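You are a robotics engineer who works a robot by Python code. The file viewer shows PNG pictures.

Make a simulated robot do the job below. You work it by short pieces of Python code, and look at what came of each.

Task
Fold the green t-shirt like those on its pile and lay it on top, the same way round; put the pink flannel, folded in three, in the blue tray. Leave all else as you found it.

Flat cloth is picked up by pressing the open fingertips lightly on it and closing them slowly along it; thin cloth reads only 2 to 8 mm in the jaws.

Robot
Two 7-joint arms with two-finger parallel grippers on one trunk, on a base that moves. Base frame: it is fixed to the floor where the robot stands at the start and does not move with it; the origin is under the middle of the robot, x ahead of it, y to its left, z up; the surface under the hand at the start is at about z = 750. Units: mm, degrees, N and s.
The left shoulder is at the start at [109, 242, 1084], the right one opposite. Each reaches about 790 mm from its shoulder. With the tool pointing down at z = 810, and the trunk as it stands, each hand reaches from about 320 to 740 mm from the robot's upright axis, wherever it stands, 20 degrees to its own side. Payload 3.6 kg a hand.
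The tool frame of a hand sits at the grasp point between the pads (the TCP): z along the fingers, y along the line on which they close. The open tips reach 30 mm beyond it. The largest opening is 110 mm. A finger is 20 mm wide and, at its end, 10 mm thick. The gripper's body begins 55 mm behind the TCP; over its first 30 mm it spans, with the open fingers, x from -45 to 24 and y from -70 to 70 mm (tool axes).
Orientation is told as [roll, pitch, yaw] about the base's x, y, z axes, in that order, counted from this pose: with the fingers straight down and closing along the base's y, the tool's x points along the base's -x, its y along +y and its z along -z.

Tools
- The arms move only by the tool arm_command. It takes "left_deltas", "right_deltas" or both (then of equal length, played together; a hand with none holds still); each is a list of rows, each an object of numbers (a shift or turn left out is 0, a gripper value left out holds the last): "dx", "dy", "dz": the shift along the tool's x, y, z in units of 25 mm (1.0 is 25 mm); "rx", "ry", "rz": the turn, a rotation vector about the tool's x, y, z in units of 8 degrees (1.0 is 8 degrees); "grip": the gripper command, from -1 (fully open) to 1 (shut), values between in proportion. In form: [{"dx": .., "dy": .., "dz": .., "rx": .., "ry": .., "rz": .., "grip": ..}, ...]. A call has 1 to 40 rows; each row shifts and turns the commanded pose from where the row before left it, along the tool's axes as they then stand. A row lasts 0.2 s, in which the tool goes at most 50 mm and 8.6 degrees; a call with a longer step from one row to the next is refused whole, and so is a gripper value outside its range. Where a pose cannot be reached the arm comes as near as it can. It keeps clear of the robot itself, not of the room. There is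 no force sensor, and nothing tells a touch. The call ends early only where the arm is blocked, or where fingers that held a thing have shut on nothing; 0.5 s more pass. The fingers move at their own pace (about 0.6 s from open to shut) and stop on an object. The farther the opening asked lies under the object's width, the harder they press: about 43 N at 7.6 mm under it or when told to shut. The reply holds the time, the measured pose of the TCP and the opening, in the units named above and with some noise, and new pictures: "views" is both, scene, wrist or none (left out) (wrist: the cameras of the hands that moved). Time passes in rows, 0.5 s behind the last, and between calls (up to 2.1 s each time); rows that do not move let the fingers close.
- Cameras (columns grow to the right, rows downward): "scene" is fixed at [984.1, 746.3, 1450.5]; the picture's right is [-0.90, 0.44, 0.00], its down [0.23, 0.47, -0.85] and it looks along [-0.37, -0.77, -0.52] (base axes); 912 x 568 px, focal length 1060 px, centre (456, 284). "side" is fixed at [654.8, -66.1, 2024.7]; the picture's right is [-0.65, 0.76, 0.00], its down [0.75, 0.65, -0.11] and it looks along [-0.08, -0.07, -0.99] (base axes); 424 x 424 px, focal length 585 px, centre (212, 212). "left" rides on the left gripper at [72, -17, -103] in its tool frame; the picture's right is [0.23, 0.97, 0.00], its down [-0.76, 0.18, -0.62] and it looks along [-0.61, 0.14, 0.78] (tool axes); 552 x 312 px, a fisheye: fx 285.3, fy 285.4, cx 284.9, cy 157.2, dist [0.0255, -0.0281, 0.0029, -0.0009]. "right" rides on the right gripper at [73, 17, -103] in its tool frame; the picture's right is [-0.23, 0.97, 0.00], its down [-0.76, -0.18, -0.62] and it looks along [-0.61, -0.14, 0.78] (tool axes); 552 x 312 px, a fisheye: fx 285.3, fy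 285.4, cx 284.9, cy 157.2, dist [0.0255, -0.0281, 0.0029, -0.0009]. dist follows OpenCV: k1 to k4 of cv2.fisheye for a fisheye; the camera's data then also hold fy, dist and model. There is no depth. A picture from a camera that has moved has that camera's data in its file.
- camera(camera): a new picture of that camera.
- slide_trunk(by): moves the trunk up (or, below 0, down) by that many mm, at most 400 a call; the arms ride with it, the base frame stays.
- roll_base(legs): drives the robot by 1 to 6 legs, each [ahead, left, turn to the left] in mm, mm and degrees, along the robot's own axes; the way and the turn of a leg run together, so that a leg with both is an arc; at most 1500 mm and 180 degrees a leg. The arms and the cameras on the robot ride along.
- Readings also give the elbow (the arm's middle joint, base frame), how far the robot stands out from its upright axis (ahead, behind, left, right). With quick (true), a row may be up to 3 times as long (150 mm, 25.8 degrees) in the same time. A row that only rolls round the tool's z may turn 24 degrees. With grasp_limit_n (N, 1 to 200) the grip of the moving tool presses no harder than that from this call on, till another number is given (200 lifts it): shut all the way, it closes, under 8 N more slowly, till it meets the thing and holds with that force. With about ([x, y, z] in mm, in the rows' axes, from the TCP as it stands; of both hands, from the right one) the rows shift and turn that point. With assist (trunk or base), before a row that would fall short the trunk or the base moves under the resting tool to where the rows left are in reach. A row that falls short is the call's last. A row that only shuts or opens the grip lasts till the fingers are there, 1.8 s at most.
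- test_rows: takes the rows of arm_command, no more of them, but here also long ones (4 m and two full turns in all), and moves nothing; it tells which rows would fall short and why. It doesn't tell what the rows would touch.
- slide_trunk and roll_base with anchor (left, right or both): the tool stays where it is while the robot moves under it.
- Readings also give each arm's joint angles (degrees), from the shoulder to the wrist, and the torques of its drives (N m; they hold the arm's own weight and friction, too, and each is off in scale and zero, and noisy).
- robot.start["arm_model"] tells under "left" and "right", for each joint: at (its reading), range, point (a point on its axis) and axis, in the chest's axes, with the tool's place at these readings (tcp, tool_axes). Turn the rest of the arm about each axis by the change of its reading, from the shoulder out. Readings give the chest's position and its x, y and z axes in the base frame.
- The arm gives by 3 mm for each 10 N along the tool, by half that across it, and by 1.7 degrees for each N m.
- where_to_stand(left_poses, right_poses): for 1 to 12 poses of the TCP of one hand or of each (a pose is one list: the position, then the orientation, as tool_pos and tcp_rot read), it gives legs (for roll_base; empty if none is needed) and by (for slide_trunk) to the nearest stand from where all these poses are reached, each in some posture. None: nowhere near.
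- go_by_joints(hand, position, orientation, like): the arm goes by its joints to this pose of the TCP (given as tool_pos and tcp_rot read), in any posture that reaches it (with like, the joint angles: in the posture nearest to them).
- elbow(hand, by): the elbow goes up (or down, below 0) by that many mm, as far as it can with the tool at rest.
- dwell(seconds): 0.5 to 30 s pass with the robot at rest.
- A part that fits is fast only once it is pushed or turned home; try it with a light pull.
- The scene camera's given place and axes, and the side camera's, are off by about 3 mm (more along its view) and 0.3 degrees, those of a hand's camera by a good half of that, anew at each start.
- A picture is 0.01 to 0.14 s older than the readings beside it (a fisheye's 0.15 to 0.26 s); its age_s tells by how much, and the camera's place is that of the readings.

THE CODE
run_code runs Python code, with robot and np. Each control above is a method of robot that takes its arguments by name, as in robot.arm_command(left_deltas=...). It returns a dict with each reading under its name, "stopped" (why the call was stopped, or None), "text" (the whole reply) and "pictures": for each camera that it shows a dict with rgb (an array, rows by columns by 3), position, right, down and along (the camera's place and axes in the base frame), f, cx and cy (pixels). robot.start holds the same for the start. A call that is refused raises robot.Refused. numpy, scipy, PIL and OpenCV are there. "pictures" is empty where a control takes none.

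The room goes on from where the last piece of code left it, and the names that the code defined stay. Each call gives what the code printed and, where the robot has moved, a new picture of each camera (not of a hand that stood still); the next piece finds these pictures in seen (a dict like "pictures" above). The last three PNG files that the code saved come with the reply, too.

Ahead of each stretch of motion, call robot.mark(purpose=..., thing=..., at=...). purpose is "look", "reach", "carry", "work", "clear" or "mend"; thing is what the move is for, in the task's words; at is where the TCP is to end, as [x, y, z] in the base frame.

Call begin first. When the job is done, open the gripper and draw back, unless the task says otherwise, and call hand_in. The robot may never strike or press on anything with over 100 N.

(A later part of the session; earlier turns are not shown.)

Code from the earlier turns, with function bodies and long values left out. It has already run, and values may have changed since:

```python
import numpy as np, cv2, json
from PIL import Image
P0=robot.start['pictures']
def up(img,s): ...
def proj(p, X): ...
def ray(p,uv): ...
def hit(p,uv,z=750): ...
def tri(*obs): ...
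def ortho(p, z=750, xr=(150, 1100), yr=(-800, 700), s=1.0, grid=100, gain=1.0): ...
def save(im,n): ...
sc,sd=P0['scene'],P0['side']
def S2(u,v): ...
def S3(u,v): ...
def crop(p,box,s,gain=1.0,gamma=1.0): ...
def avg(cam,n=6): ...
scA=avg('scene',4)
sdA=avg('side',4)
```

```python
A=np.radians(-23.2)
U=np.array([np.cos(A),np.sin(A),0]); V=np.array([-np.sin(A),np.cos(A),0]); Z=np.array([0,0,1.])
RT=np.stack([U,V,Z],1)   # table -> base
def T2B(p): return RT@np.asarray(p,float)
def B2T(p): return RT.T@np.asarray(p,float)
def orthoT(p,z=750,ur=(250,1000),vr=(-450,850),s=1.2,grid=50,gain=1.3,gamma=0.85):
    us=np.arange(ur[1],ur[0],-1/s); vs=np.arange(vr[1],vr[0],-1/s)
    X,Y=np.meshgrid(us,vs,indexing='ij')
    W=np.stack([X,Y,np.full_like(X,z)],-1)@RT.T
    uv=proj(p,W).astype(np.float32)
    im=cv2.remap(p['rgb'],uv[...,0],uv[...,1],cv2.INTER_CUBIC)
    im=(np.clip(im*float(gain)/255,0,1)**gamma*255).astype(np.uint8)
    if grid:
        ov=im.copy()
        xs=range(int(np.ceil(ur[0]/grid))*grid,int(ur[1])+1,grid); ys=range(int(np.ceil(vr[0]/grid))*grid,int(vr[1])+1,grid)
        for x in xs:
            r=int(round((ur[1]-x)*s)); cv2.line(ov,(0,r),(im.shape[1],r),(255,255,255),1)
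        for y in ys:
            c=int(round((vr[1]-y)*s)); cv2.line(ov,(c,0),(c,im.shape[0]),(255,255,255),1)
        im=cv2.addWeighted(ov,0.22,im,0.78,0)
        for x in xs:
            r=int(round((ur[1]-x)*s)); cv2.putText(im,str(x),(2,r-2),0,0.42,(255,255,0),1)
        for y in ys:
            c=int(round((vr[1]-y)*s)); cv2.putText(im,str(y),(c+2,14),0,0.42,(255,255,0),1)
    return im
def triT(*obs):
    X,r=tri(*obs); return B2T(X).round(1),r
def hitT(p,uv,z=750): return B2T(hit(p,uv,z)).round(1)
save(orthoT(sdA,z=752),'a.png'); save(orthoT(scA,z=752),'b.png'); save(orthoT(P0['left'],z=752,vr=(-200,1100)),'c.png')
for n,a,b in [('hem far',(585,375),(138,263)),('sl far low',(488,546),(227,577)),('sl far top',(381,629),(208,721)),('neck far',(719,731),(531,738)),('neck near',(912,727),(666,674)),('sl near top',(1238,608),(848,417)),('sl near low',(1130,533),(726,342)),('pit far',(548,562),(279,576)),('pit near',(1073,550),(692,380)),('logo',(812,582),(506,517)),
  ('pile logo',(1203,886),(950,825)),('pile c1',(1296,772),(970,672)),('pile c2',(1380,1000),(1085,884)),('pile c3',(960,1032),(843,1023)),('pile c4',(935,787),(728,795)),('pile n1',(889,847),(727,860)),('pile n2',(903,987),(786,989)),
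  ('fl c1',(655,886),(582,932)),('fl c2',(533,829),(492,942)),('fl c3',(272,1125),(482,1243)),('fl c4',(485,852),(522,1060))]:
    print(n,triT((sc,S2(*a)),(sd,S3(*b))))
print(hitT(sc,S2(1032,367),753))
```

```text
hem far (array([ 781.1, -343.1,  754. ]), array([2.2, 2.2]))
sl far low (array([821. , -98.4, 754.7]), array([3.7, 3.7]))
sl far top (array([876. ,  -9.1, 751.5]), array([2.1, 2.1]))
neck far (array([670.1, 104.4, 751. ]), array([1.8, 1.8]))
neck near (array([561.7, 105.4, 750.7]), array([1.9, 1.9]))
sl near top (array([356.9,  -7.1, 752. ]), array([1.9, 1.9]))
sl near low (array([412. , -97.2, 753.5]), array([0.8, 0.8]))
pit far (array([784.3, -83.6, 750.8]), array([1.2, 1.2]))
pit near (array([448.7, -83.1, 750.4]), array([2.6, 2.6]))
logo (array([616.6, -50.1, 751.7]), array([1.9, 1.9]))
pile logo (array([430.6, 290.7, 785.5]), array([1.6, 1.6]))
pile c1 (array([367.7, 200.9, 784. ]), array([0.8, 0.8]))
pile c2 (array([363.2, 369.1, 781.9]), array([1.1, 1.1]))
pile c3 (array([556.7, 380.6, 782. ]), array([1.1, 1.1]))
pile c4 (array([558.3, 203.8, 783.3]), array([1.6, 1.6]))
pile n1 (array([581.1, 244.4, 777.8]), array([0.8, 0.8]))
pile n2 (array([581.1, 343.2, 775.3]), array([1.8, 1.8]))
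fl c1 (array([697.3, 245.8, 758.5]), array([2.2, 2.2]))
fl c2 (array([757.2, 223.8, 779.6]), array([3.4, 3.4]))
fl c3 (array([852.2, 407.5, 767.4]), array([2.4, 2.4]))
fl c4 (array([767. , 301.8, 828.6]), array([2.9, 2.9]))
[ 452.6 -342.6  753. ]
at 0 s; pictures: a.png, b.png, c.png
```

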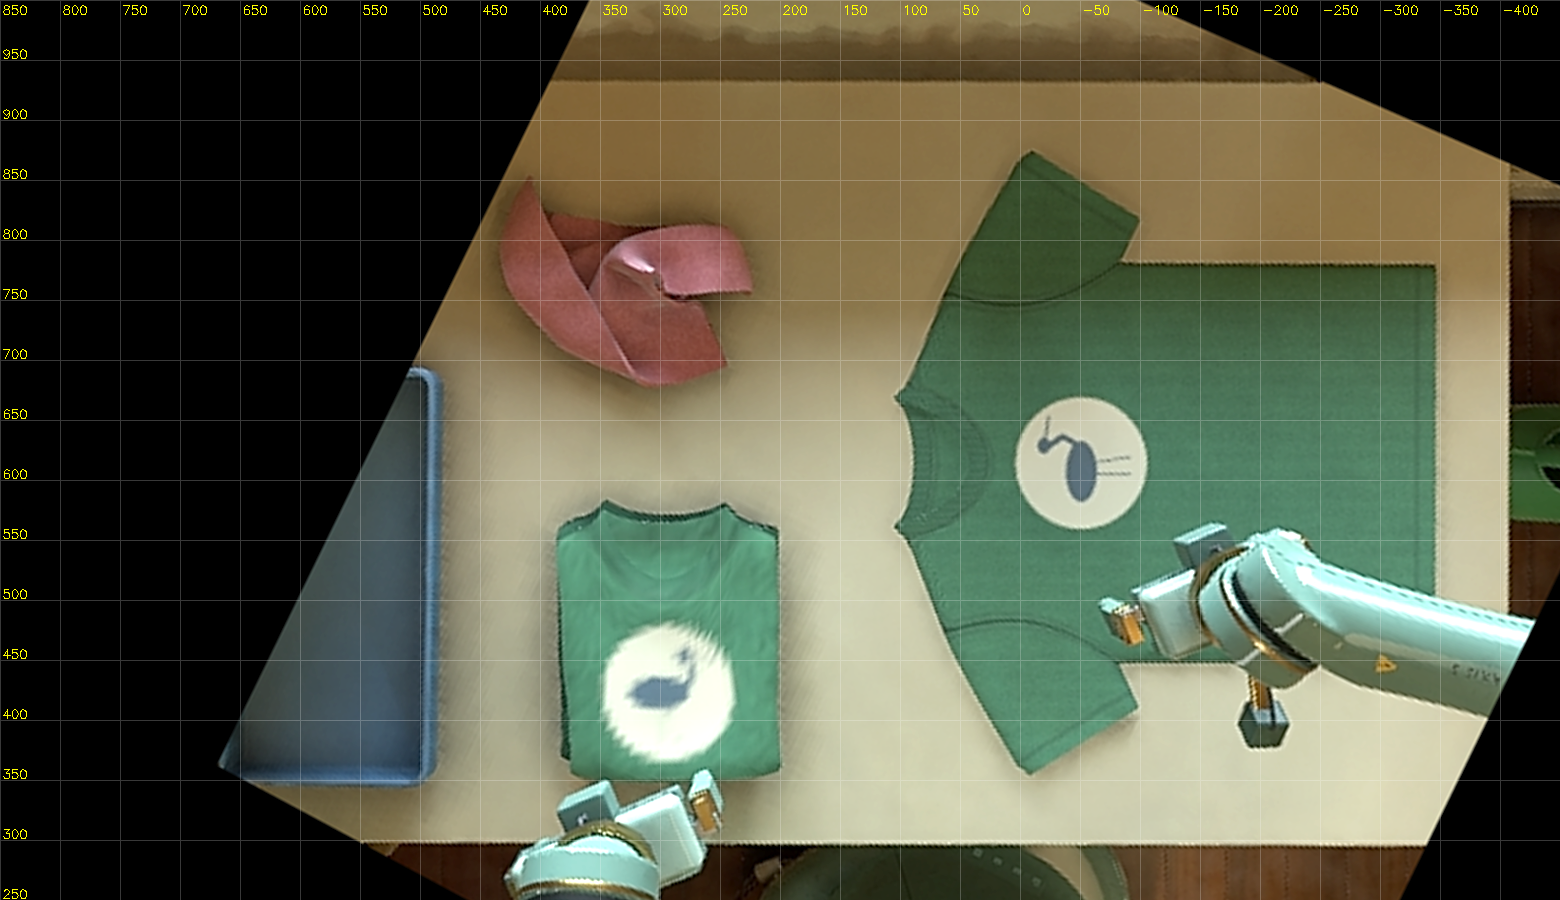

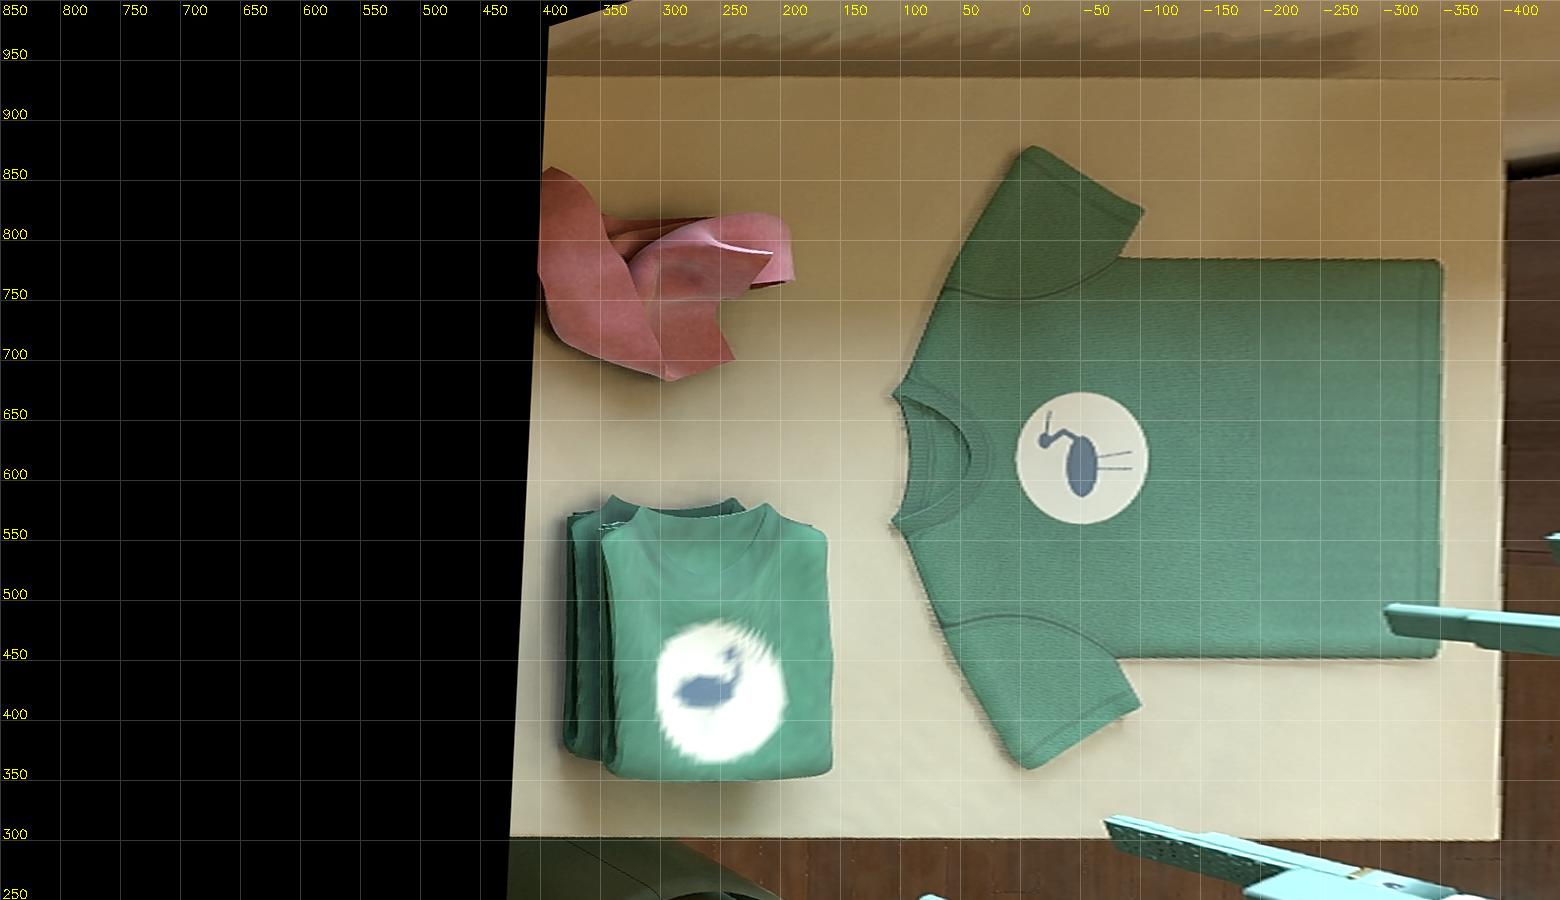

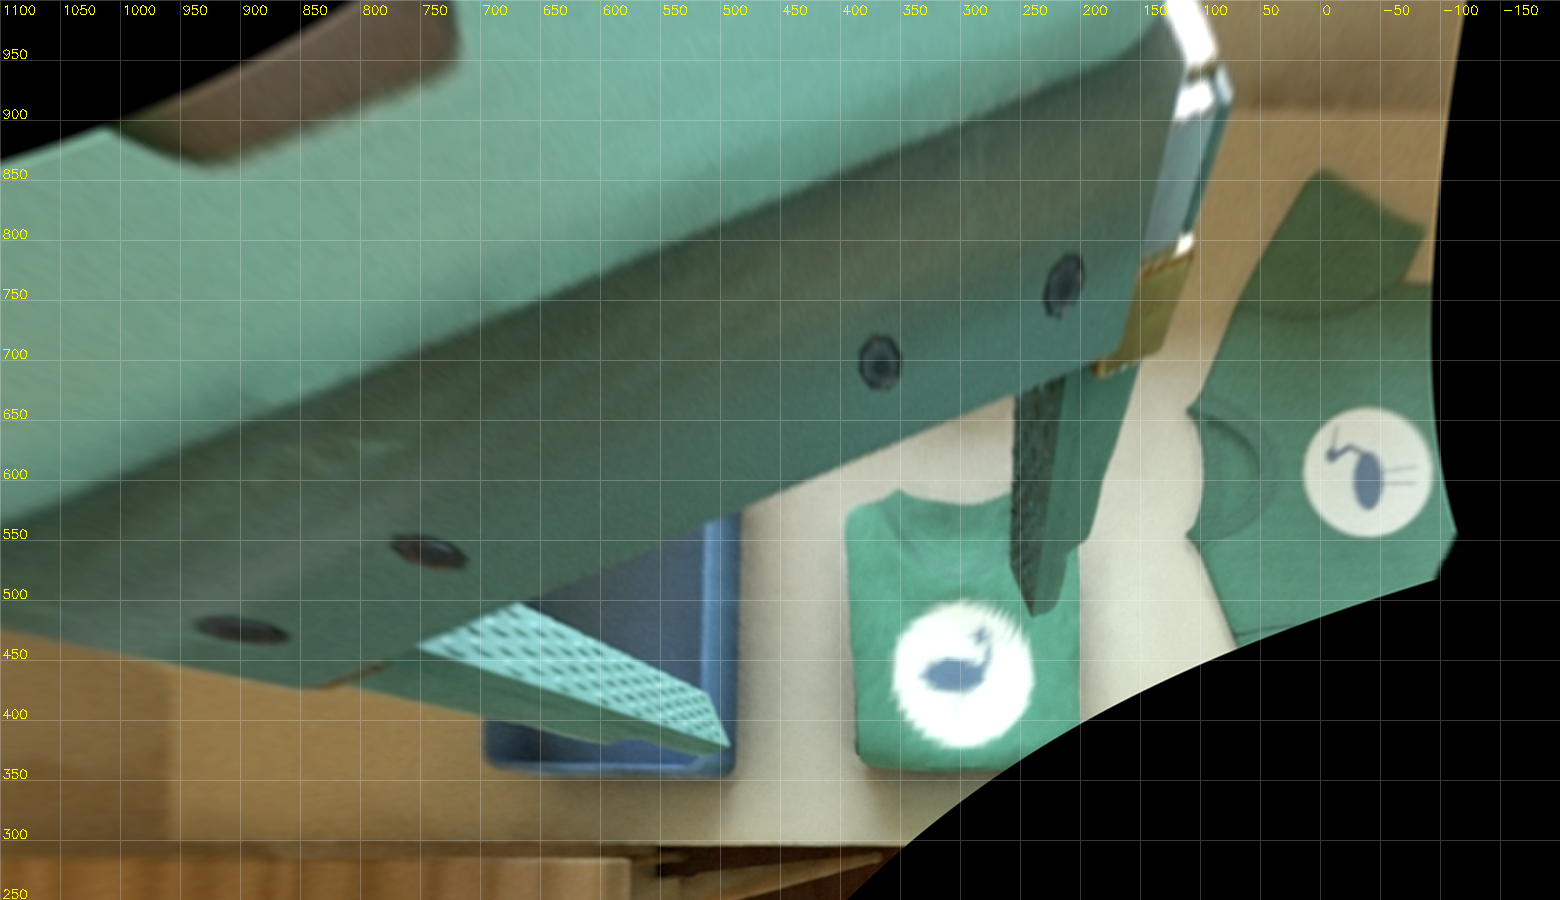

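```python
from scipy.spatial.transform import Rotation as Rot, Slerp
from scipy.optimize import least_squares
from scipy.interpolate import PchipInterpolator, CubicSpline
R0=np.diag([-1.,1.,-1.])
def rpy2R(r): return Rot.from_euler('xyz',r,degrees=True).as_matrix()@R0
def R2rpy(R): return Rot.from_matrix(R@R0.T).as_euler('xyz',degrees=True)
AM=robot.start['arm_model']
def fk(side,q,full=False):
    m=AM[side]; R=np.eye(3); t=np.zeros(3); pts=[]
    for i in range(7):
        a=np.array(m['axis'][i]); a/=np.linalg.norm(a); p=np.array(m['point'][i])
        pts.append(R@p+t)
        Ri=Rot.from_rotvec(a*np.radians(q[i]-m['at'][i])).as_matrix()
        t=R@(p-Ri@p)+t; R=R@Ri
    P=R@np.array(m['tcp'])+t; RR=R@np.array(m['tool_axes']).T
    return (P,RR,np.array(pts)) if full else (P,RR)
st=robot.start
C=np.array(st['chest axes']).T; cp=np.array(st['chest position'])
for s in ('left','right'):
    P,R,pts=fk(s,st[s+'_joint angles'],True); print(s,C@P+cp,R2rpy(C@R),(pts@C.T+cp).round(0))
def Rz(a): return Rot.from_euler('z',a,degrees=True).as_matrix()
def oriT(yaw,lean=0,az=0):
    """tool orientation (table frame): yaw about the vertical, then fingers leaned by 'lean' towards azimuth az (0=+u, 90=+v)"""
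    d=np.array([np.cos(np.radians(az)),np.sin(np.radians(az)),0]); ax=np.cross([0,0,-1.],d)
    return Rot.from_rotvec(ax*np.radians(lean)).as_matrix()@Rz(yaw)@R0
chest_off=cp-np.array([4.1,-0.2,0])
def ik(side,pT,RTl,base,q0,w=0.02,dz=0):
    # base=(u,v,heading in table frame)
    Rb=Rz(base[2]); Cc=Rb@C; cc=Rb@chest_off+np.array([base[0],base[1],dz])
    pt=Cc.T@(np.array(pT)-cc); Rt=Cc.T@RTl
    rg=np.array(AM[side]['range']); q0=np.clip(np.array(q0,float),rg[:,0]+1.01,rg[:,1]-1.01)
    def f(q):
        P,R=fk(side,q); return np.r_[P-pt,Rot.from_matrix(R@Rt.T).as_rotvec()*300,w*(q-q0)]
    r=least_squares(f,q0,bounds=(rg[:,0]+1,rg[:,1]-1))
    P,R,pts=fk(side,r.x,True)
    return r.x,np.linalg.norm(r.fun[:6]),pts@Cc.T+cc
def tip2tcp(p,R): return np.array(p,float)-30*R[:,2]
base=(20,-130,0)
for side,v,yaws in (('left',62,(-90,90)),('right',-328,(90,-90))):
  for yaw in yaws:
    q=np.array(st[side+'_joint angles']); print(side,yaw)
    p0=np.array([455,-130+(140 if side=='left' else -300),900.])
    seq=[(p0+(np.array([708,v,752])-p0)*t,yaw*t,0) for t in (0.25,.5,.75,1)]+[((730,v,920),yaw,15),((780,v,1100),yaw,30),((600,v,930),yaw,35),((422,v,760),yaw,40),((740,v,752),yaw,0),((580,v,900),yaw,20),((430,v,770),yaw,35)]
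    for p,y,l in seq:
        R=oriT(y,l,0); q,e,pts=ik(side,tip2tcp(p,R),R,base,q); print('  ',np.round(p),y,l,q.round(0),round(e,1),pts[3].round(0))
```

```text
left [457.74253475 140.18460237 980.52599702] [ 0.32945242  0.1835718  -0.18110635] [[ 109.  174. 1084.]
 [ 109.  242. 1084.]
 [ 181.  300. 1099.]
 [ 367.  412. 1138.]
 [ 415.  329. 1153.]
 [ 458.  139. 1171.]
 [ 458.  139. 1116.]]
right [ 445.25274117 -300.6157406   918.23645068] [ 0.39844386  0.06007068 -0.09615129] [[ 109. -174. 1084.]
 [ 109. -242. 1084.]
 [ 144. -325. 1110.]
 [ 251. -508. 1167.]
 [ 329. -453. 1152.]
 [ 445. -302. 1108.]
 [ 445. -302. 1053.]]
left -90
   [518.  23. 863.] -22.5 0 [  99.   38.  -83.  107.  126. -116.   85.] 0.0 [ 388.  281. 1061.]
   [582.  36. 826.] -45.0 0 [  91.   33.  -77.   90.  118. -117.   50.] 0.0 [ 396.  257. 1024.]
   [645.  49. 789.] -67.5 0 [  87.   25.  -72.   69.  109. -114.   11.] 0.0 [ 409.  217. 1002.]
   [708.  62. 752.] -90 0 [  89.    8.  -72.   29.  101. -102.  -39.] 0.0 [ 429.  130. 1011.]
   [730  62 920] -90 15 [ 101.   21.  -71.   58.  105. -110.  -20.] 0.0 [ 425.  201. 1075.]
   [ 780   62 1100] -90 30 [ 118.   13.  -68.   39.  101. -108.  -32.] 0.0 [ 424.  154. 1169.]
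   [600  62 930] -90 35 [  99.   48.  -78.  119.   90. -105.   13.] 0.0 [ 356.  323. 1067.]
   [422  62 760] -90 40 [  87.   48. -119.  143.   44. -107.   53.] 21.1 [ 336.  328. 1002.]
   [740  62 752] -90 0 [ 92.   0. -68.  11.  95. -96. -51.] 20.5 [ 432.   87. 1027.]
   [580  62 900] -90 20 [ 100.   45.  -80.  112.  106. -108.   10.] 0.0 [ 365.  313. 1071.]
   [430  62 770] -90 35 [  90.   50. -114.  143.   54. -102.   46.] 17.5 [ 335.  335. 1019.]
left 90
   [518.  23. 863.] 22.5 0 [ 105.   38.  -91.  107.  125. -108.  126.] 0.0 [ 388.  282. 1088.]
   [582.  36. 826.] 45.0 0 [ 102.   34.  -93.   90.  120. -103.  134.] 0.0 [ 400.  261. 1070.]
   [645.  49. 789.] 67.5 0 [ 99.  26. -94.  69. 117. -98. 141.] 0.0 [ 417.  222. 1052.]
   [708.  62. 752.] 90 0 [ 94.   9. -93.  29. 118. -94. 139.] 0.0 [ 433.  132. 1027.]
   [730  62 920] 90 15 [111.  23. -92.  58. 116. -97. 156.] 0.0 [ 422.  206. 1115.]
   [ 780   62 1100] 90 30 [125.  14. -88.  39. 115. -99. 146.] 0.0 [ 416.  158. 1191.]
   [600  62 930] 90 35 [ 153.   30. -146.  112.  103.  -45.  171.] 41.1 [ 325.  256. 1277.]
   [422  62 760] 90 40 [   9.   32.  -35.  143.   30. -110.  171.] 21.1 [123. 262. 809.]
   [740  62 752] 90 0 [  89.   -3.  -19.   11.   48. -100.  127.] 20.5 [ 432.   87. 1027.]
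   [580  62 900] 90 20 [  51.  -22.    7.  111.   45. -163.  147.] 39.0 [322.  -1. 868.]
   [430  62 770] 90 35 [   4.    6.  -17.  143.   34. -123.  147.] 17.6 [ 98. 136. 773.]
right 90
   [ 518. -404.  863.] 22.5 0 [ 144.   43. -144.  111.  -90.   69. -171.] 9.7 [ 325. -572. 1218.]
   [ 582. -379.  826.] 45.0 0 [ 136.   31. -146.  108.  -96.   54. -171.] 67.8 [ 372. -518. 1210.]
   [ 645. -354.  789.] 67.5 0 [ 128.   24. -146.  102. -110.   44. -171.] 123.3 [ 403. -482. 1178.]
   [ 708. -328.  752.] 90 0 [ 119.   20. -146.   94. -128.   34. -171.] 176.9 [ 421. -462. 1135.]
   [ 730 -328  920] 90 15 [ 138.   21. -146.  102. -126.   38. -171.] 162.2 [ 386. -466. 1229.]
   [ 780 -328 1100] 90 30 [ 152.   20. -146.   97. -127.   35. -171.] 176.9 [ 346. -463. 1287.]
   [ 600 -328  930] 90 35 [ 151.   26. -146.  125. -136.   52. -171.] 43.7 [ 340. -496. 1275.]
   [ 422 -328  760] 90 40 [ 129.   17. -146.  143. -163.   82. -152.] 68.8 [ 410. -447. 1190.]
   [ 740 -328  752] 90 0 [ 117.   19. -146.   89. -128.   31. -171.] 191.1 [ 423. -458. 1127.]
   [ 580 -328  900] 90 20 [ 148.   23. -146.  125. -126.   49. -171.] 81.8 [ 354. -481. 1268.]
   [ 430 -328  770] 90 35 [ 129.   28. -146.  143. -163.   76. -162.] 42.8 [ 391. -506. 1181.]
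right -90
   [ 518. -404.  863.] -22.5 0 [ 131.   52. -124.  109. -104.   86. -132.] 0.0 [ 322. -602. 1163.]
   [ 582. -379.  826.] -45.0 0 [ 120.   41. -121.   92. -102.   83. -113.] 0.0 [ 372. -556. 1139.]
   [ 645. -354.  789.] -67.5 0 [ 111.   28. -118.   70.  -99.   82.  -99.] 0.0 [ 412. -497. 1103.]
   [ 708. -328.  752.] -90 0 [ 100.    9. -115.   29.  -95.   87.  -97.] 0.0 [ 435. -392. 1045.]
   [ 730 -328  920] -90 15 [ 120.   22. -112.   59. -102.   85.  -80.] 0.0 [ 417. -461. 1153.]
   [ 780 -328 1100] -90 30 [ 132.   14. -110.   39. -101.   89.  -92.] 0.0 [ 405. -418. 1217.]
   [ 600 -328  930] -90 35 [ 123.   48. -108.  120. -139.   84.  -36.] 0.0 [ 345. -584. 1150.]
   [ 422 -328  760] -90 40 [ 129.   17. -146.  143. -163.   82.   28.] 68.8 [ 410. -446. 1190.]
   [ 740 -328  752] -90 0 [  95.    1. -102.   11. -107.   91. -107.] 20.2 [ 432. -350. 1027.]
   [ 580 -328  900] -90 20 [ 109.   -5. -104.    3. -116.  114. -119.] 185.0 [ 433. -315. 1103.]
   [ 430 -328  770] -90 35 [  83.  -17. -101.    3. -131.   85.  -81.] 342.4 [ 392. -251.  972.]
at 0 s; pictures: none, as the robot has not moved
```

```python
def near_axis(p,uv,c=(4,0)):
    d=ray(p,uv); o=p['position']; t=-((o[:2]-c)@d[:2])/(d[:2]@d[:2]); X=o+t*d
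    return round(np.linalg.norm(X[:2]-c)),round(X[2])
for uv in [(1530,560),(1550,610),(1590,675),(1630,715),(1565,765),(1500,820),(1465,915),(1500,1000)]:
    print(uv,near_axis(sc,S2(*uv)))
print(B2T(-sc['right']))
save(crop(P0['left'],(300,0,552,312),4,1.8,0.7),'a.png')
save(crop(sdA,(250,0,424,260),5,2,0.6),'b.png')
for uv in [(470,105),(552,25),(552,238)]:
    print([hitT(P0['left'],uv,z)[:2] for z in (0,450,750)])
for uv in [(365,8),(460,70),(480,72)]:
    print([hitT(P0['left'],uv,z)[:2] for z in (0,450,750)])
```

```text
(1530, 560) (169, 748)
(1550, 610) (152, 712)
(1590, 675) (120, 667)
(1630, 715) (90, 641)
(1565, 765) (124, 593)
(1500, 820) (159, 539)
(1465, 915) (170, 452)
(1500, 1000) (136, 378)
[ 0.9988361  -0.04865072  0.        ]
[array([ 203.3, 1321.3]), array([246.4, 882.8]), array([275.2, 590.5])]
[array([-478.4, 1368.2]), array([-152.2,  910.3]), array([ 65.2, 605. ])]
[array([ 164.8, 3933.8]), array([ 223.9, 2410.5]), array([ 263.3, 1395. ])]
[array([248.5, 601.8]), array([272.9, 462.1]), array([289.1, 369. ])]
[array([ 135.7, 1120.6]), array([206.9, 765.5]), array([254.3, 528.7])]
[array([  60.3, 1214.9]), array([162.8, 820.6]), array([231.1, 557.7])]
at 0 s; pictures: a.png, b.png
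```

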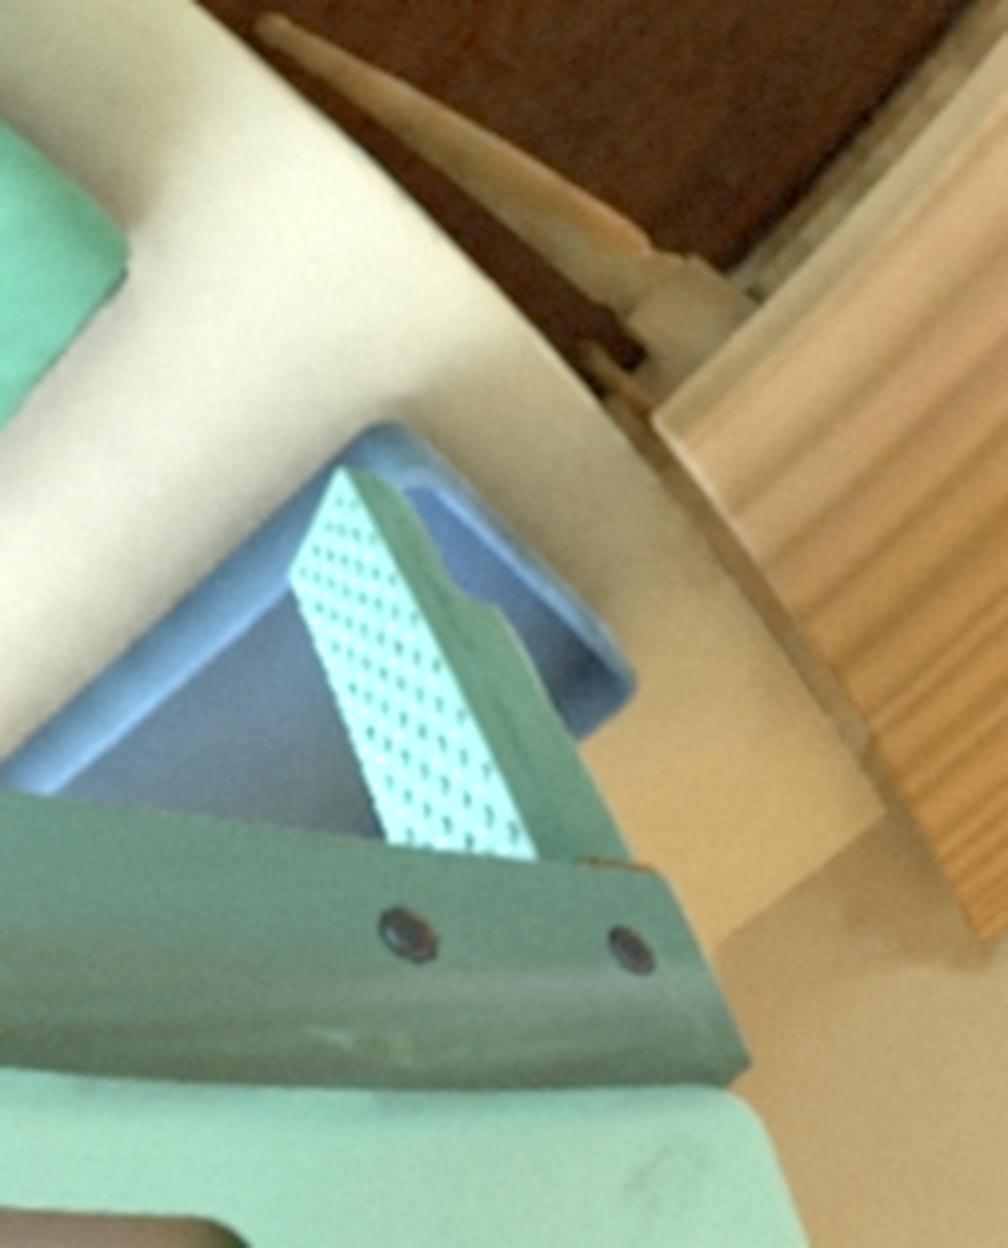

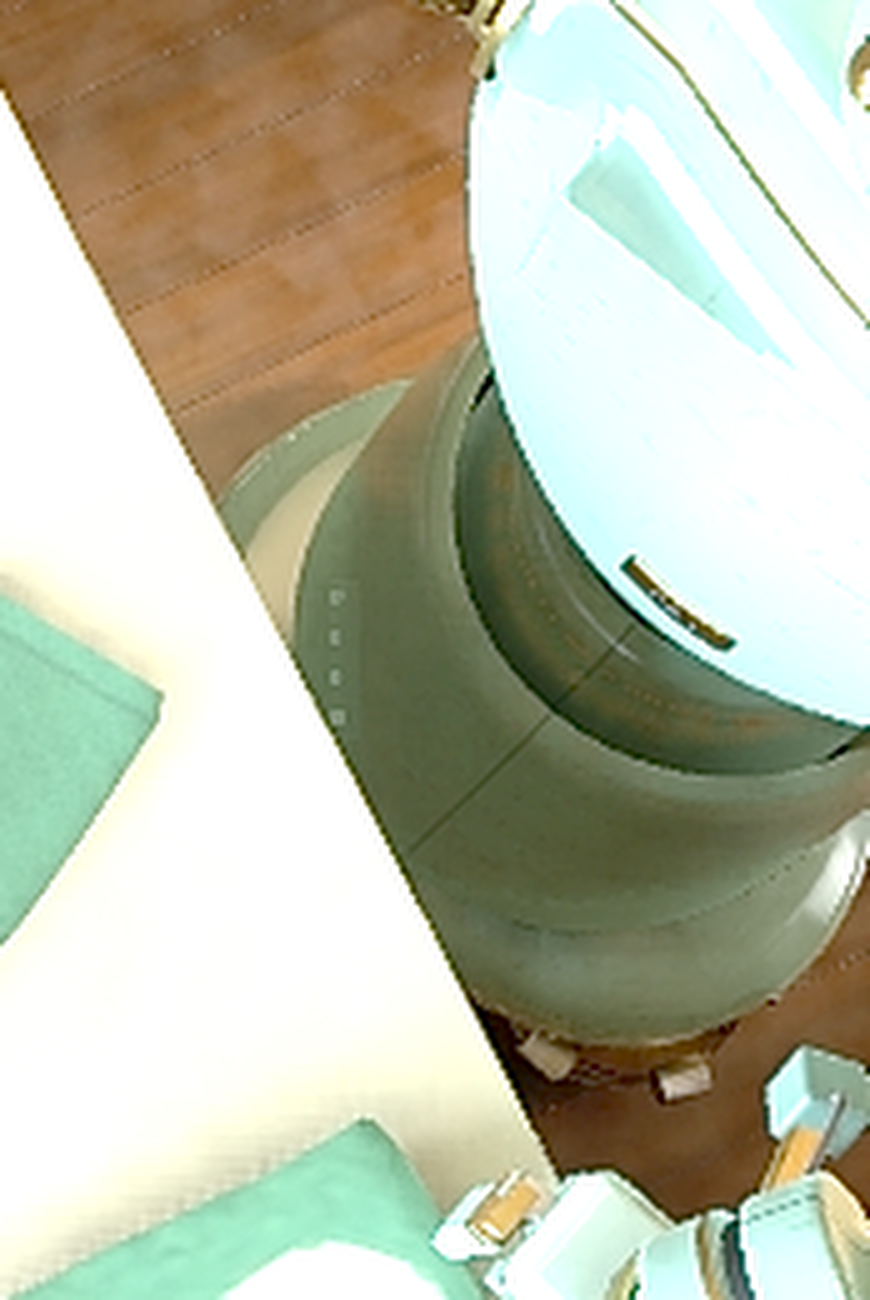

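```python
LAST={'r':robot.start}
CMD={}; GRIP={'left':-1.0,'right':-1.0}
def meas(s,r=None):
    r=r or LAST['r']; return np.array(r[s+'_tool_pos']),rpy2R(r[s+'_tcp_rot'])
def sync(*sides):
    for s in sides or ('left','right'): CMD[s]=meas(s)
def tipT(s,cmd=False):
    p,R=CMD[s] if cmd else meas(s); return B2T(p+30*R[:,2])
def RTof(s,cmd=True): return RT.T@(CMD[s] if cmd else meas(s))[1]
def baseT():
    x,y,h=LAST['r']['robot x, y, heading']; b=B2T([x,y,0]); return (round(b[0],1),round(b[1],1),round(h-np.degrees(A),1))
def show(r=None):
    r=r or LAST['r']
    print('t',r['t'],'stopped',r['stopped'],'base',baseT(),'chest',r['chest position'])
    for s in ('left','right'):
        print(' ',s,'tip',tipT(s).round(1),'cmd',tipT(s,True).round(1),'rpyT',R2rpy(RTof(s,False)).round(1),'open',r[s+'_opening'],'q',np.round(r[s+'_joint angles']).astype(int),'tau',r[s+'_joint torques'])
def leg_to(u,v,h):
    x,y,h0=LAST['r']['robot x, y, heading']; d=(Rz(h0).T@(T2B([u,v,0])-np.array([x,y,0])))[:2]
    dh=h+np.degrees(A)-h0; th=np.radians(dh)
    if abs(th)>1e-4:
        M=np.array([[np.sin(th),-(1-np.cos(th))],[1-np.cos(th),np.sin(th)]])/th; d=np.linalg.solve(M,d)
    return [float(d[0]),float(d[1]),float(dh)]
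def drive(u,v,h,**k):
    r=robot.roll_base(legs=[leg_to(u,v,h)],**k); LAST['r']=r; sync(); show(); return r
def w2g(w): return float(np.clip(1-2*w/110,-1,1))
def g2w(g): return (1-g)*55
def mkrows(s,samples):
    p,R=CMD[s]; rows=[]
    for tip,Rt,w in samples:
        R1=RT@Rt; p1=T2B(tip)-30*R1[:,2]
        d=R.T@(p1-p)/25; rv=np.degrees(Rot.from_matrix(R.T@R1).as_rotvec())/8
        row=dict(dx=float(d[0]),dy=float(d[1]),dz=float(d[2]),rx=float(rv[0]),ry=float(rv[1]),rz=float(rv[2]))
        if w is not None: row['grip']=w2g(w)
        rows.append(row); p,R=p1,R1
    return rows,(p,R)
def ease(n,a=0.2,b=0.2):
    t=np.linspace(0,1,2001); v=np.minimum(1,np.minimum((t+0.02)/max(a,1e-6),(1-t+0.02)/max(b,1e-6))); c=np.cumsum(v); c=(c-c[0])/(c[-1]-c[0])
    return np.interp(np.arange(1,n+1)/n,t,c)
def path(s,wps,n,knots=None,a=0.2,b=0.2,start=None):
    """wps: (tip in table frame, R in table frame, width or None); starts at the commanded pose"""
    p0,Rs,w0=start if start is not None else (tipT(s,True),RTof(s),g2w(GRIP[s]))
    P=np.array([p0]+[w[0] for w in wps],float); Rl=[Rs]+[w[1] for w in wps]
    if knots is None:
        d=np.linalg.norm(np.diff(P,axis=0),axis=1)+1e-3
        d=np.maximum(d,[np.degrees(Rot.from_matrix(Rl[i].T@Rl[i+1]).magnitude())*3 for i in range(len(wps))])
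        knots=np.r_[0,np.cumsum(d)]
    knots=np.array(knots,float); knots/=knots[-1]
    ts=np.clip(ease(n,a,b),0,1)
    pos=PchipInterpolator(knots,P)(ts) if len(P)>2 else P[0]+ts[:,None]*(P[1]-P[0])
    Rr=Slerp(knots,Rot.from_matrix(Rl))(ts).as_matrix()
    W=[w0]
    for w in wps: W.append(W[-1] if w[2] is None else w[2])
    ws=np.interp(ts,knots,W); out=[]; lw=w0
    for i in range(n):
        w=None
        if abs(ws[i]-lw)>=3.2 and abs(ws[i]-W[-1])>=3.2 or (abs(ws[i]-W[-1])<3.2 and abs(lw-W[-1])>0.01):
            w=ws[i] if abs(ws[i]-W[-1])>=3.2 else W[-1]; lw=w
        out.append((pos[i],Rr[i],w))
    return out
def hold(s,n,w=None): return [(tipT(s,True),RTof(s),w)]*n
def play(left=None,right=None,test=False,quiet=False,**k):
    args={}; ends={}
    for s,sm in (('left',left),('right',right)):
        if sm is not None: args[s+'_deltas'],ends[s]=mkrows(s,sm)
    if test:
        for s in args:
            rows=args[s]
            print(s,len(rows),'max step',round(max(25*np.linalg.norm([r['dx'],r['dy'],r['dz']]) for r in rows),1),'max turn',round(max(8*np.linalg.norm([r['rx'],r['ry'],r['rz']]) for r in rows),1))
        r=robot.test_rows(**args); print(r['text'][:900]); return r
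    r=robot.arm_command(**args,**k); LAST['r']=r
    for s in ends:
        CMD[s]=ends[s]
        gs=[row['grip'] for row in args[s+'_deltas'] if 'grip' in row]
        if gs: GRIP[s]=gs[-1]
    if r['stopped']: print('STOPPED',r['text']); sync()
    if not quiet: show()
    return r
def mark(purpose,thing,tipTpos):
    robot.mark(purpose=purpose,thing=thing,at=[round(float(x),1) for x in T2B(np.array(tipTpos,float)+[0,0,30])])
sync()
print([hitT(sc,(340,20),z) for z in (700,800,900,1000)])
mark('reach','green t-shirt',(708,62,752))
r=drive(50,-133,0)
print(r['text'])
```

```text
[array([  759. , -1306.9,   700. ]), array([ 739.2, -989.7,  800. ]), array([ 719.4, -672.5,  900. ]), array([ 699.6, -355.3, 1000. ])]
t 1.9 stopped None base (np.float64(45.7), np.float64(-135.1), np.float64(-0.2)) chest [72.7, -176.8, 1088.4]
  left tip [504.6   6.9 949.8] cmd [504.6   6.9 949.8] rpyT [ 0.4  0.2 -0.2] open 109.9 q [ 116   38  -87  114  142 -118  116] tau [15.56, -0.43, 5.52, -0.12, -0.1, 0.03, 0.02]
  right tip [ 492.  -433.8  887.4] cmd [ 492.  -433.8  887.4] rpyT [ 0.5  0.1 -0.1] open 109.9 q [ 141   62 -129  122 -106   92 -155] tau [8.96, -3.84, 7.67, -0.99, -0.02, 0.07, 0.04]
t: 1.9
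left_tool_pos: [466.5, -192.7, 979.8]
left_tcp_rot: [0.4, 0.2, -23.4]
left_opening: 109.9
left_joint angles: [116.1, 38.2, -87.3, 114.4, 142.1, -117.5, 116.3]
left_joint torques: [15.56, -0.43, 5.52, -0.12, -0.1, 0.03, 0.02]
left_elbow: [488.8, 94.0, 1137.8]
right_tool_pos: [281.3, -592.8, 917.4]
right_tcp_rot: [0.5, 0.1, -23.3]
right_opening: 109.9
right_joint angles: [141.1, 62.5, -128.9, 121.9, -105.9, 91.6, -154.6]
right_joint torques: [8.96, -3.84, 7.67, -0.99, -0.02, 0.07, 0.04]
right_elbow: [20.9, -706.2, 1167.0]
trunk travel left (down, up): [-202.0, 561.0]
robot x, y, heading: [-11.2, -142.2, -23.4]
stands out: [520.0, 310.0, 470.0, 580.0]
chest position: [72.7, -176.8, 1088.4]
chest axes: [[0.8899, -0.3816, -0.2499], [0.3943, 0.919, 0.0008], [0.2294, -0.0992, 0.9683]]
at 2 s; pictures: scene, right, left, side
```

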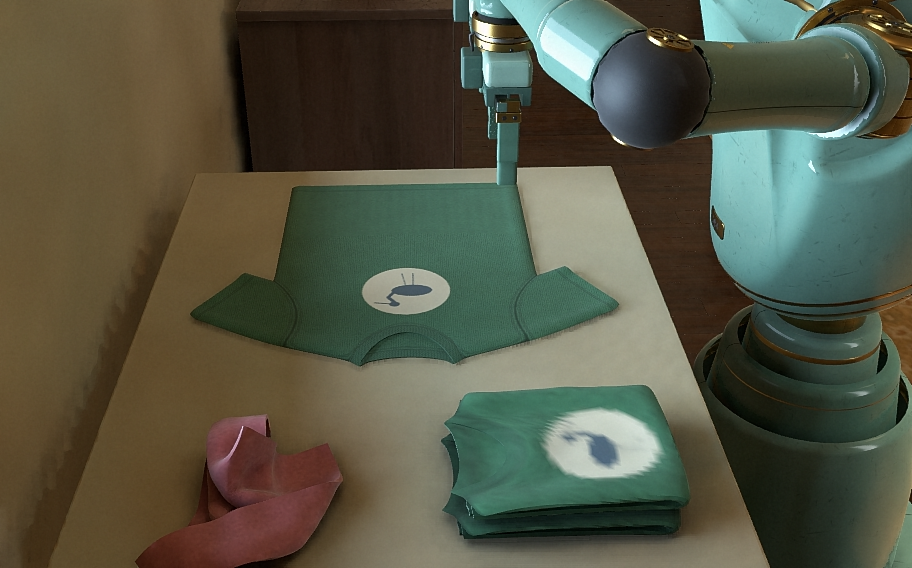

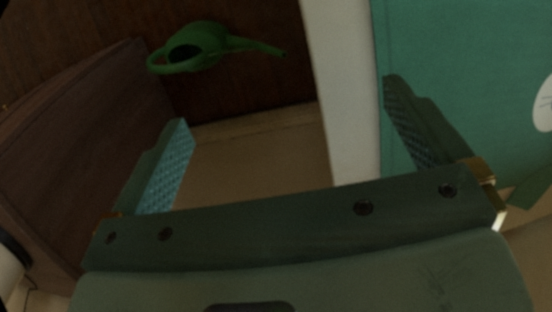

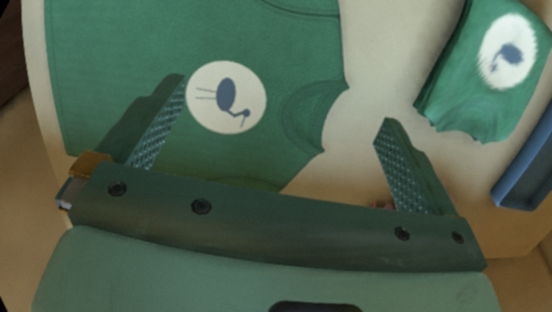

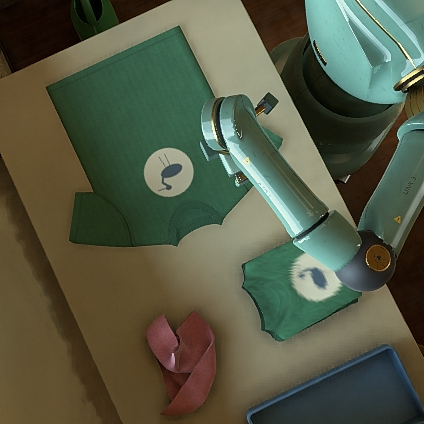

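```python
def seq(v,F=440):
    return [((708,v,790),oriT(-90),50),((708,v,748),oriT(-90),None),((725,v,900),oriT(-90,15),None),((800,v,1105),oriT(-90,45),None),((640,v,950),oriT(-90,42),None),((F+22,v,760),oriT(-90,35),None)]
for F in (440,460):
    r=play(left=seq(62,F),right=seq(-328,F),test=True)
print(r.keys())
print(robot.where_to_stand(left_poses=[list(T2B((780,-30,780)))+list(R2rpy(RT@oriT(-90)))],right_poses=[list(T2B((690,-328,780)))+list(R2rpy(RT@oriT(-90)))])['text'])
```

```text
left_deltas 6 max step 264.5 max turn 89.8
right_deltas 6 max step 259.5 max turn 89.9
left hand would fall short: row 6 (row 6: joint 4 at its end (1 is at the shoulder); short by 50.0 mm and 1.0 degrees; the last pose is in reach with the trunk moved by 50.0 mm; with assist the robot looks for a place from which the rows are in reach)
right hand would fall short: row 6 (row 6: joint 3, 5 at its end (1 is at the shoulder); short by 95.0 mm and 2.0 degrees; the last pose is in reach with the trunk moved by 50.0 mm; with assist the robot looks for a place from which the rows are in reach)
left_deltas 6 max step 264.5 max turn 89.8
right_deltas 6 max step 259.5 max turn 89.9
right hand would fall short: row 6 (row 6: joint 3, 5 at its end (1 is at the shoulder); short by 84.0 mm and 2.0 degrees; another posture of the arm reaches the last pose; with assist the robot looks for a place from which the rows are in reach)
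dict_keys(['stopped', 'text', 'right hand would fall short', 'pictures'])
legs: [[150.0, 75.0, 0.0], [0.0, 0.0, -15.0]]
by: 0.0
at 2 s; pictures: scene, side
```

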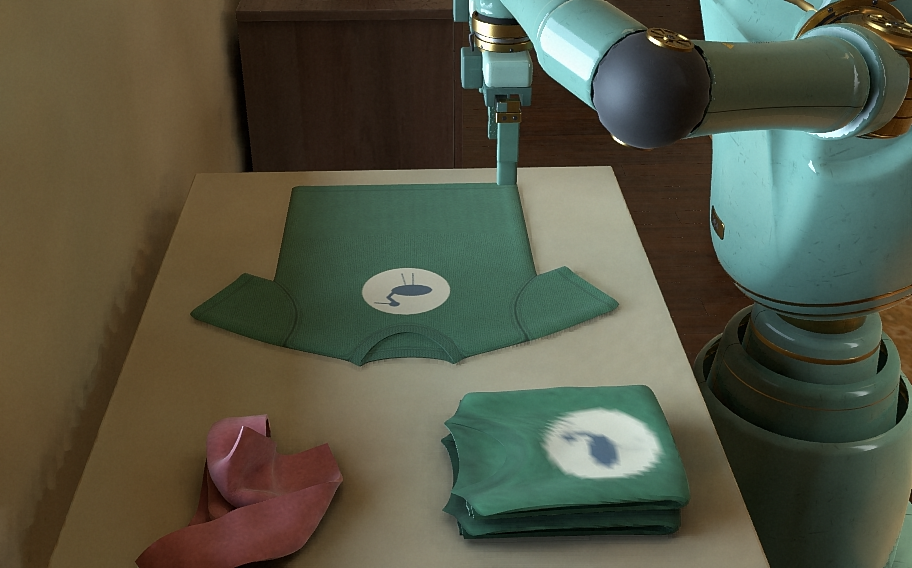

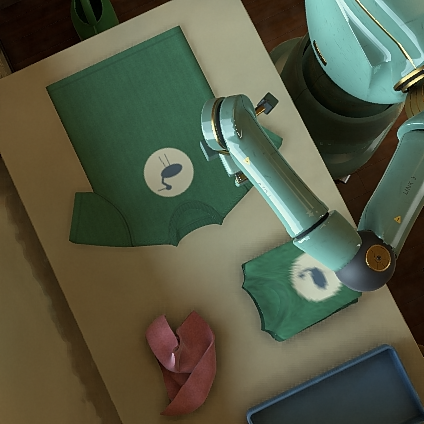

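```python
def seq(v,F=440,l=35,lm=None,lt=45):
    lm=(lt+l)/2 if lm is None else lm
    return [((708,v,790),oriT(-90),50),((708,v,748),oriT(-90),None),((725,v,900),oriT(-90,lt/3),None),((800,v,1105),oriT(-90,lt),None),((640,v,950),oriT(-90,lm),None),((F+22,v,760),oriT(-90,l),None)]
def quick_test(left=None,right=None):
    args={}
    for s,sm in (('left',left),('right',right)):
        if sm is not None: args[s+'_deltas'],_=mkrows(s,sm)
    return robot.test_rows(**args)['text']
for F,l in ((440,15),(440,22),(440,28),(420,20),(460,25),(460,30),(480,35),(400,15)):
    print(F,l,quick_test(seq(62,F,l),seq(-328,F,l))[:330].replace('\n',' | '))
rng=np.random.default_rng(0)
b=baseT()
for p,R in (((708,-328,750),oriT(-90)),((470,-328,760),oriT(-90,30)),((470,-328,760),oriT(90,30))):
    sols=[]
    for i in range(25):
        q0=np.array([rng.uniform(60,140),rng.uniform(20,80),rng.uniform(-130,-50),100,rng.uniform(-160,160),rng.uniform(-160,160),rng.uniform(-160,160)])
        q,e,pts=ik('right',tip2tcp(p,R),R,b,q0,w=0.005)
        if e<1: sols.append((q.round(0),pts[3].round(0)))
    print(p)
    for q,e in sorted(sols,key=lambda x:(x[0][5]>0,x[1][2])): print('   ',q,e)
```

```text
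440 15 every row is in reach
440 22 every row is in reach
440 28 right hand would fall short: row 6 (row 6: joint 3, 4, 5 at its end (1 is at the shoulder); short by 28.0 mm and 1.0 degrees; another posture of the arm reaches the last pose; with assist the robot looks for a place from which the rows are in reach)
420 20 every row is in reach
460 25 every row is in reach
460 30 right hand would fall short: row 6 (row 6: joint 3, 5 at its end (1 is at the shoulder); short by 32.0 mm and 1.0 degrees; another posture of the arm reaches the last pose; with assist the robot looks for a place from which the rows are in reach)
480 35 right hand would fall short: row 6 (row 6: joint 3, 5 at its end (1 is at the shoulder); short by 60.0 mm and 1.0 degrees; another posture of the arm reaches the last pose; with assist the robot looks for a place from which the rows are in reach)
400 15 every row is in reach
(708, -328, 750)
    [ 90.  18. -84.  48. 109. -99. 151.] [ 447. -446. 1013.]
    [ 93.  18. -89.  48. 113. -96. 150.] [ 449. -447. 1022.]
    [ 95.  18. -94.  48. 116. -94. 149.] [ 451. -446. 1029.]
    [ 95.  18. -96.  48. 117. -93. 148.] [ 451. -446. 1033.]
    [ 104.   15. -120.   48.  134.  -81.  142.] [ 457. -435. 1068.]
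    [ 105.   15. -122.   48.  136.  -79.  141.] [ 458. -433. 1071.]
    [  73.    6.  -28.   48.  163.  126. -118.] [ 428. -397.  941.]
    [  73.    6.  -28.   48.  163.  126. -118.] [ 428. -397.  941.]
    [  84.   16.  -67.   48. -150.  108.  -96.] [ 442. -440.  988.]
    [  85.   17.  -70.   48. -147.  107.  -96.] [ 442. -441.  991.]
    [  91.   18.  -84.   48. -131.   99.  -90.] [ 447. -446. 1014.]
    [  97.   18. -100.   48. -114.   91.  -86.] [ 452. -445. 1038.]
    [  99.   17. -105.   48. -108.   88.  -85.] [ 454. -443. 1046.]
    [ 102.   16. -115.   48.  -98.   83.  -84.] [ 456. -438. 1061.]
    [ 105.   15. -121.   48.  -91.   80.  -84.] [ 458. -434. 1070.]
    [ 108.   12. -133.   48.  -77.   74.  -85.] [ 460. -422. 1086.]
    [ 109.   12. -135.   48.  -75.   74.  -85.] [ 460. -420. 1088.]
    [ 110.   10. -140.   48.  -69.   72.  -86.] [ 461. -414. 1094.]
    [ 112.    8. -146.   48.  -61.   69.  -87.] [ 462. -405. 1101.]
    [ 112.    8. -146.   48.  -61.   69.  -87.] [ 462. -405. 1101.]
(470, -328, 760)
    [   6.   -6.  -10.  142.   36. -130.  138.] [ 131. -337.  774.]
    [  14.   21.  -24.  142.   54. -133.  171.] [ 173. -477.  788.]
    [  14.   21.  -24.  142.   54. -133.  171.] [ 173. -477.  788.]
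    [  14.   21.  -24.  142.   54. -133.  171.] [ 173. -477.  788.]
    [  14.   21.  -24.  142.   54. -133.  171.] [ 173. -477.  788.]
    [  14.   21.  -24.  142.   54. -133.  171.] [ 173. -477.  788.]
    [  14.   21.  -24.  142.   54. -133.  171.] [ 173. -477.  788.]
    [  14.   21.  -24.  142.   54. -133.  171.] [ 173. -477.  788.]
    [   4.  -22.   -3.  142.   24. -123.  117.] [ 126. -259.  795.]
    [   4.  -22.   -3.  142.   24. -123.  117.] [ 126. -259.  795.]
    [  83.   54. -101.  142.   60. -102. -144.] [ 340. -612. 1001.]
    [ 104.   48. -125.  142.   58.  -91. -135.] [ 377. -592. 1067.]
    [ 105.   48. -125.  142.   57.  -91. -134.] [ 377. -592. 1068.]
    [ 109.   45. -130.  142.   57.  -88. -132.] [ 385. -584. 1084.]
    [ 122.   34. -146.  142.   52.  -78. -121.] [ 413. -537. 1144.]
    [ 28.  40. -42. 142. 152. 125. -77.] [ 230. -565.  846.]
    [ 44.  50. -60. 142. 163. 117. -58.] [ 272. -599.  899.]
    [ 44.  50. -60. 142. 163. 117. -58.] [ 272. -599.  899.]
(470, -328, 760)
    [  53.   52.  -69.  142.   62. -114.   25.] [ 289. -607.  923.]
    [  53.   52.  -69.  142.   62. -114.   25.] [ 290. -608.  924.]
    [  59.   53.  -76.  142.   62. -111.   27.] [ 301. -611.  940.]
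    [  70.   54.  -88.  142.   61. -107.   31.] [ 320. -614.  970.]
    [  84.   54. -103.  142.   60. -101.   36.] [ 342. -612. 1005.]
    [  88.   53. -107.  142.   60.  -99.   38.] [ 348. -610. 1015.]
    [  93.   52. -112.  142.   59.  -97.   40.] [ 356. -606. 1030.]
    [  97.   51. -117.  142.   59.  -95.   42.] [ 364. -602. 1043.]
    [  98.   50. -118.  142.   59.  -94.   42.] [ 365. -601. 1046.]
    [  99.   50. -120.  142.   58.  -94.   43.] [ 368. -600. 1050.]
    [ 114.   42. -136.  142.   55.  -85.   52.] [ 395. -571. 1104.]
    [ 122.   34. -146.  142.   52.  -78.   59.] [ 413. -537. 1144.]
    [ 122.   34. -146.  142.   52.  -78.   59.] [ 413. -537. 1144.]
    [ 11.  13. -19. 142. 131. 134.  64.] [ 157. -440.  777.]
at 2 s; pictures: scene, side
```

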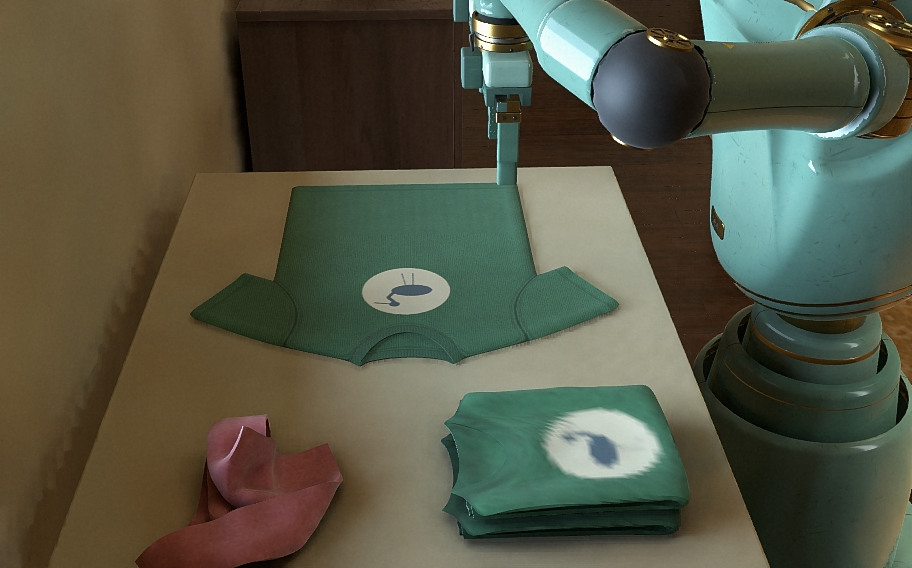

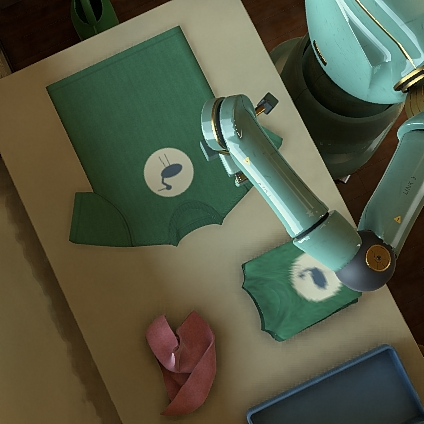

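```python
mark('reach','green t-shirt',(708,64,750))
L=path('left',[((670,55,850),oriT(-75),60),((708,64,778),oriT(-90),50)],14,a=0.25,b=0.35)
Rr=path('right',[((670,-345,835),oriT(-75),60),((708,-328,778),oriT(-90),50)],14,a=0.25,b=0.35)
play(L,Rr,test=True)
r=play(L,Rr)
```

```text
left_deltas 14 max step 27.3 max turn 9.9
right_deltas 14 max step 28.3 max turn 9.5
every row is in reach
Traceback (most recent call last):
  File "code10", line 6, in <module>
    r=play(L,Rr)
  File "code7", line 71, in play
    r=robot.arm_command(**args,**k); LAST['r']=r
Refused: row 4 steps farther than a row can; nothing moved
at 2 s; pictures: scene, side
```

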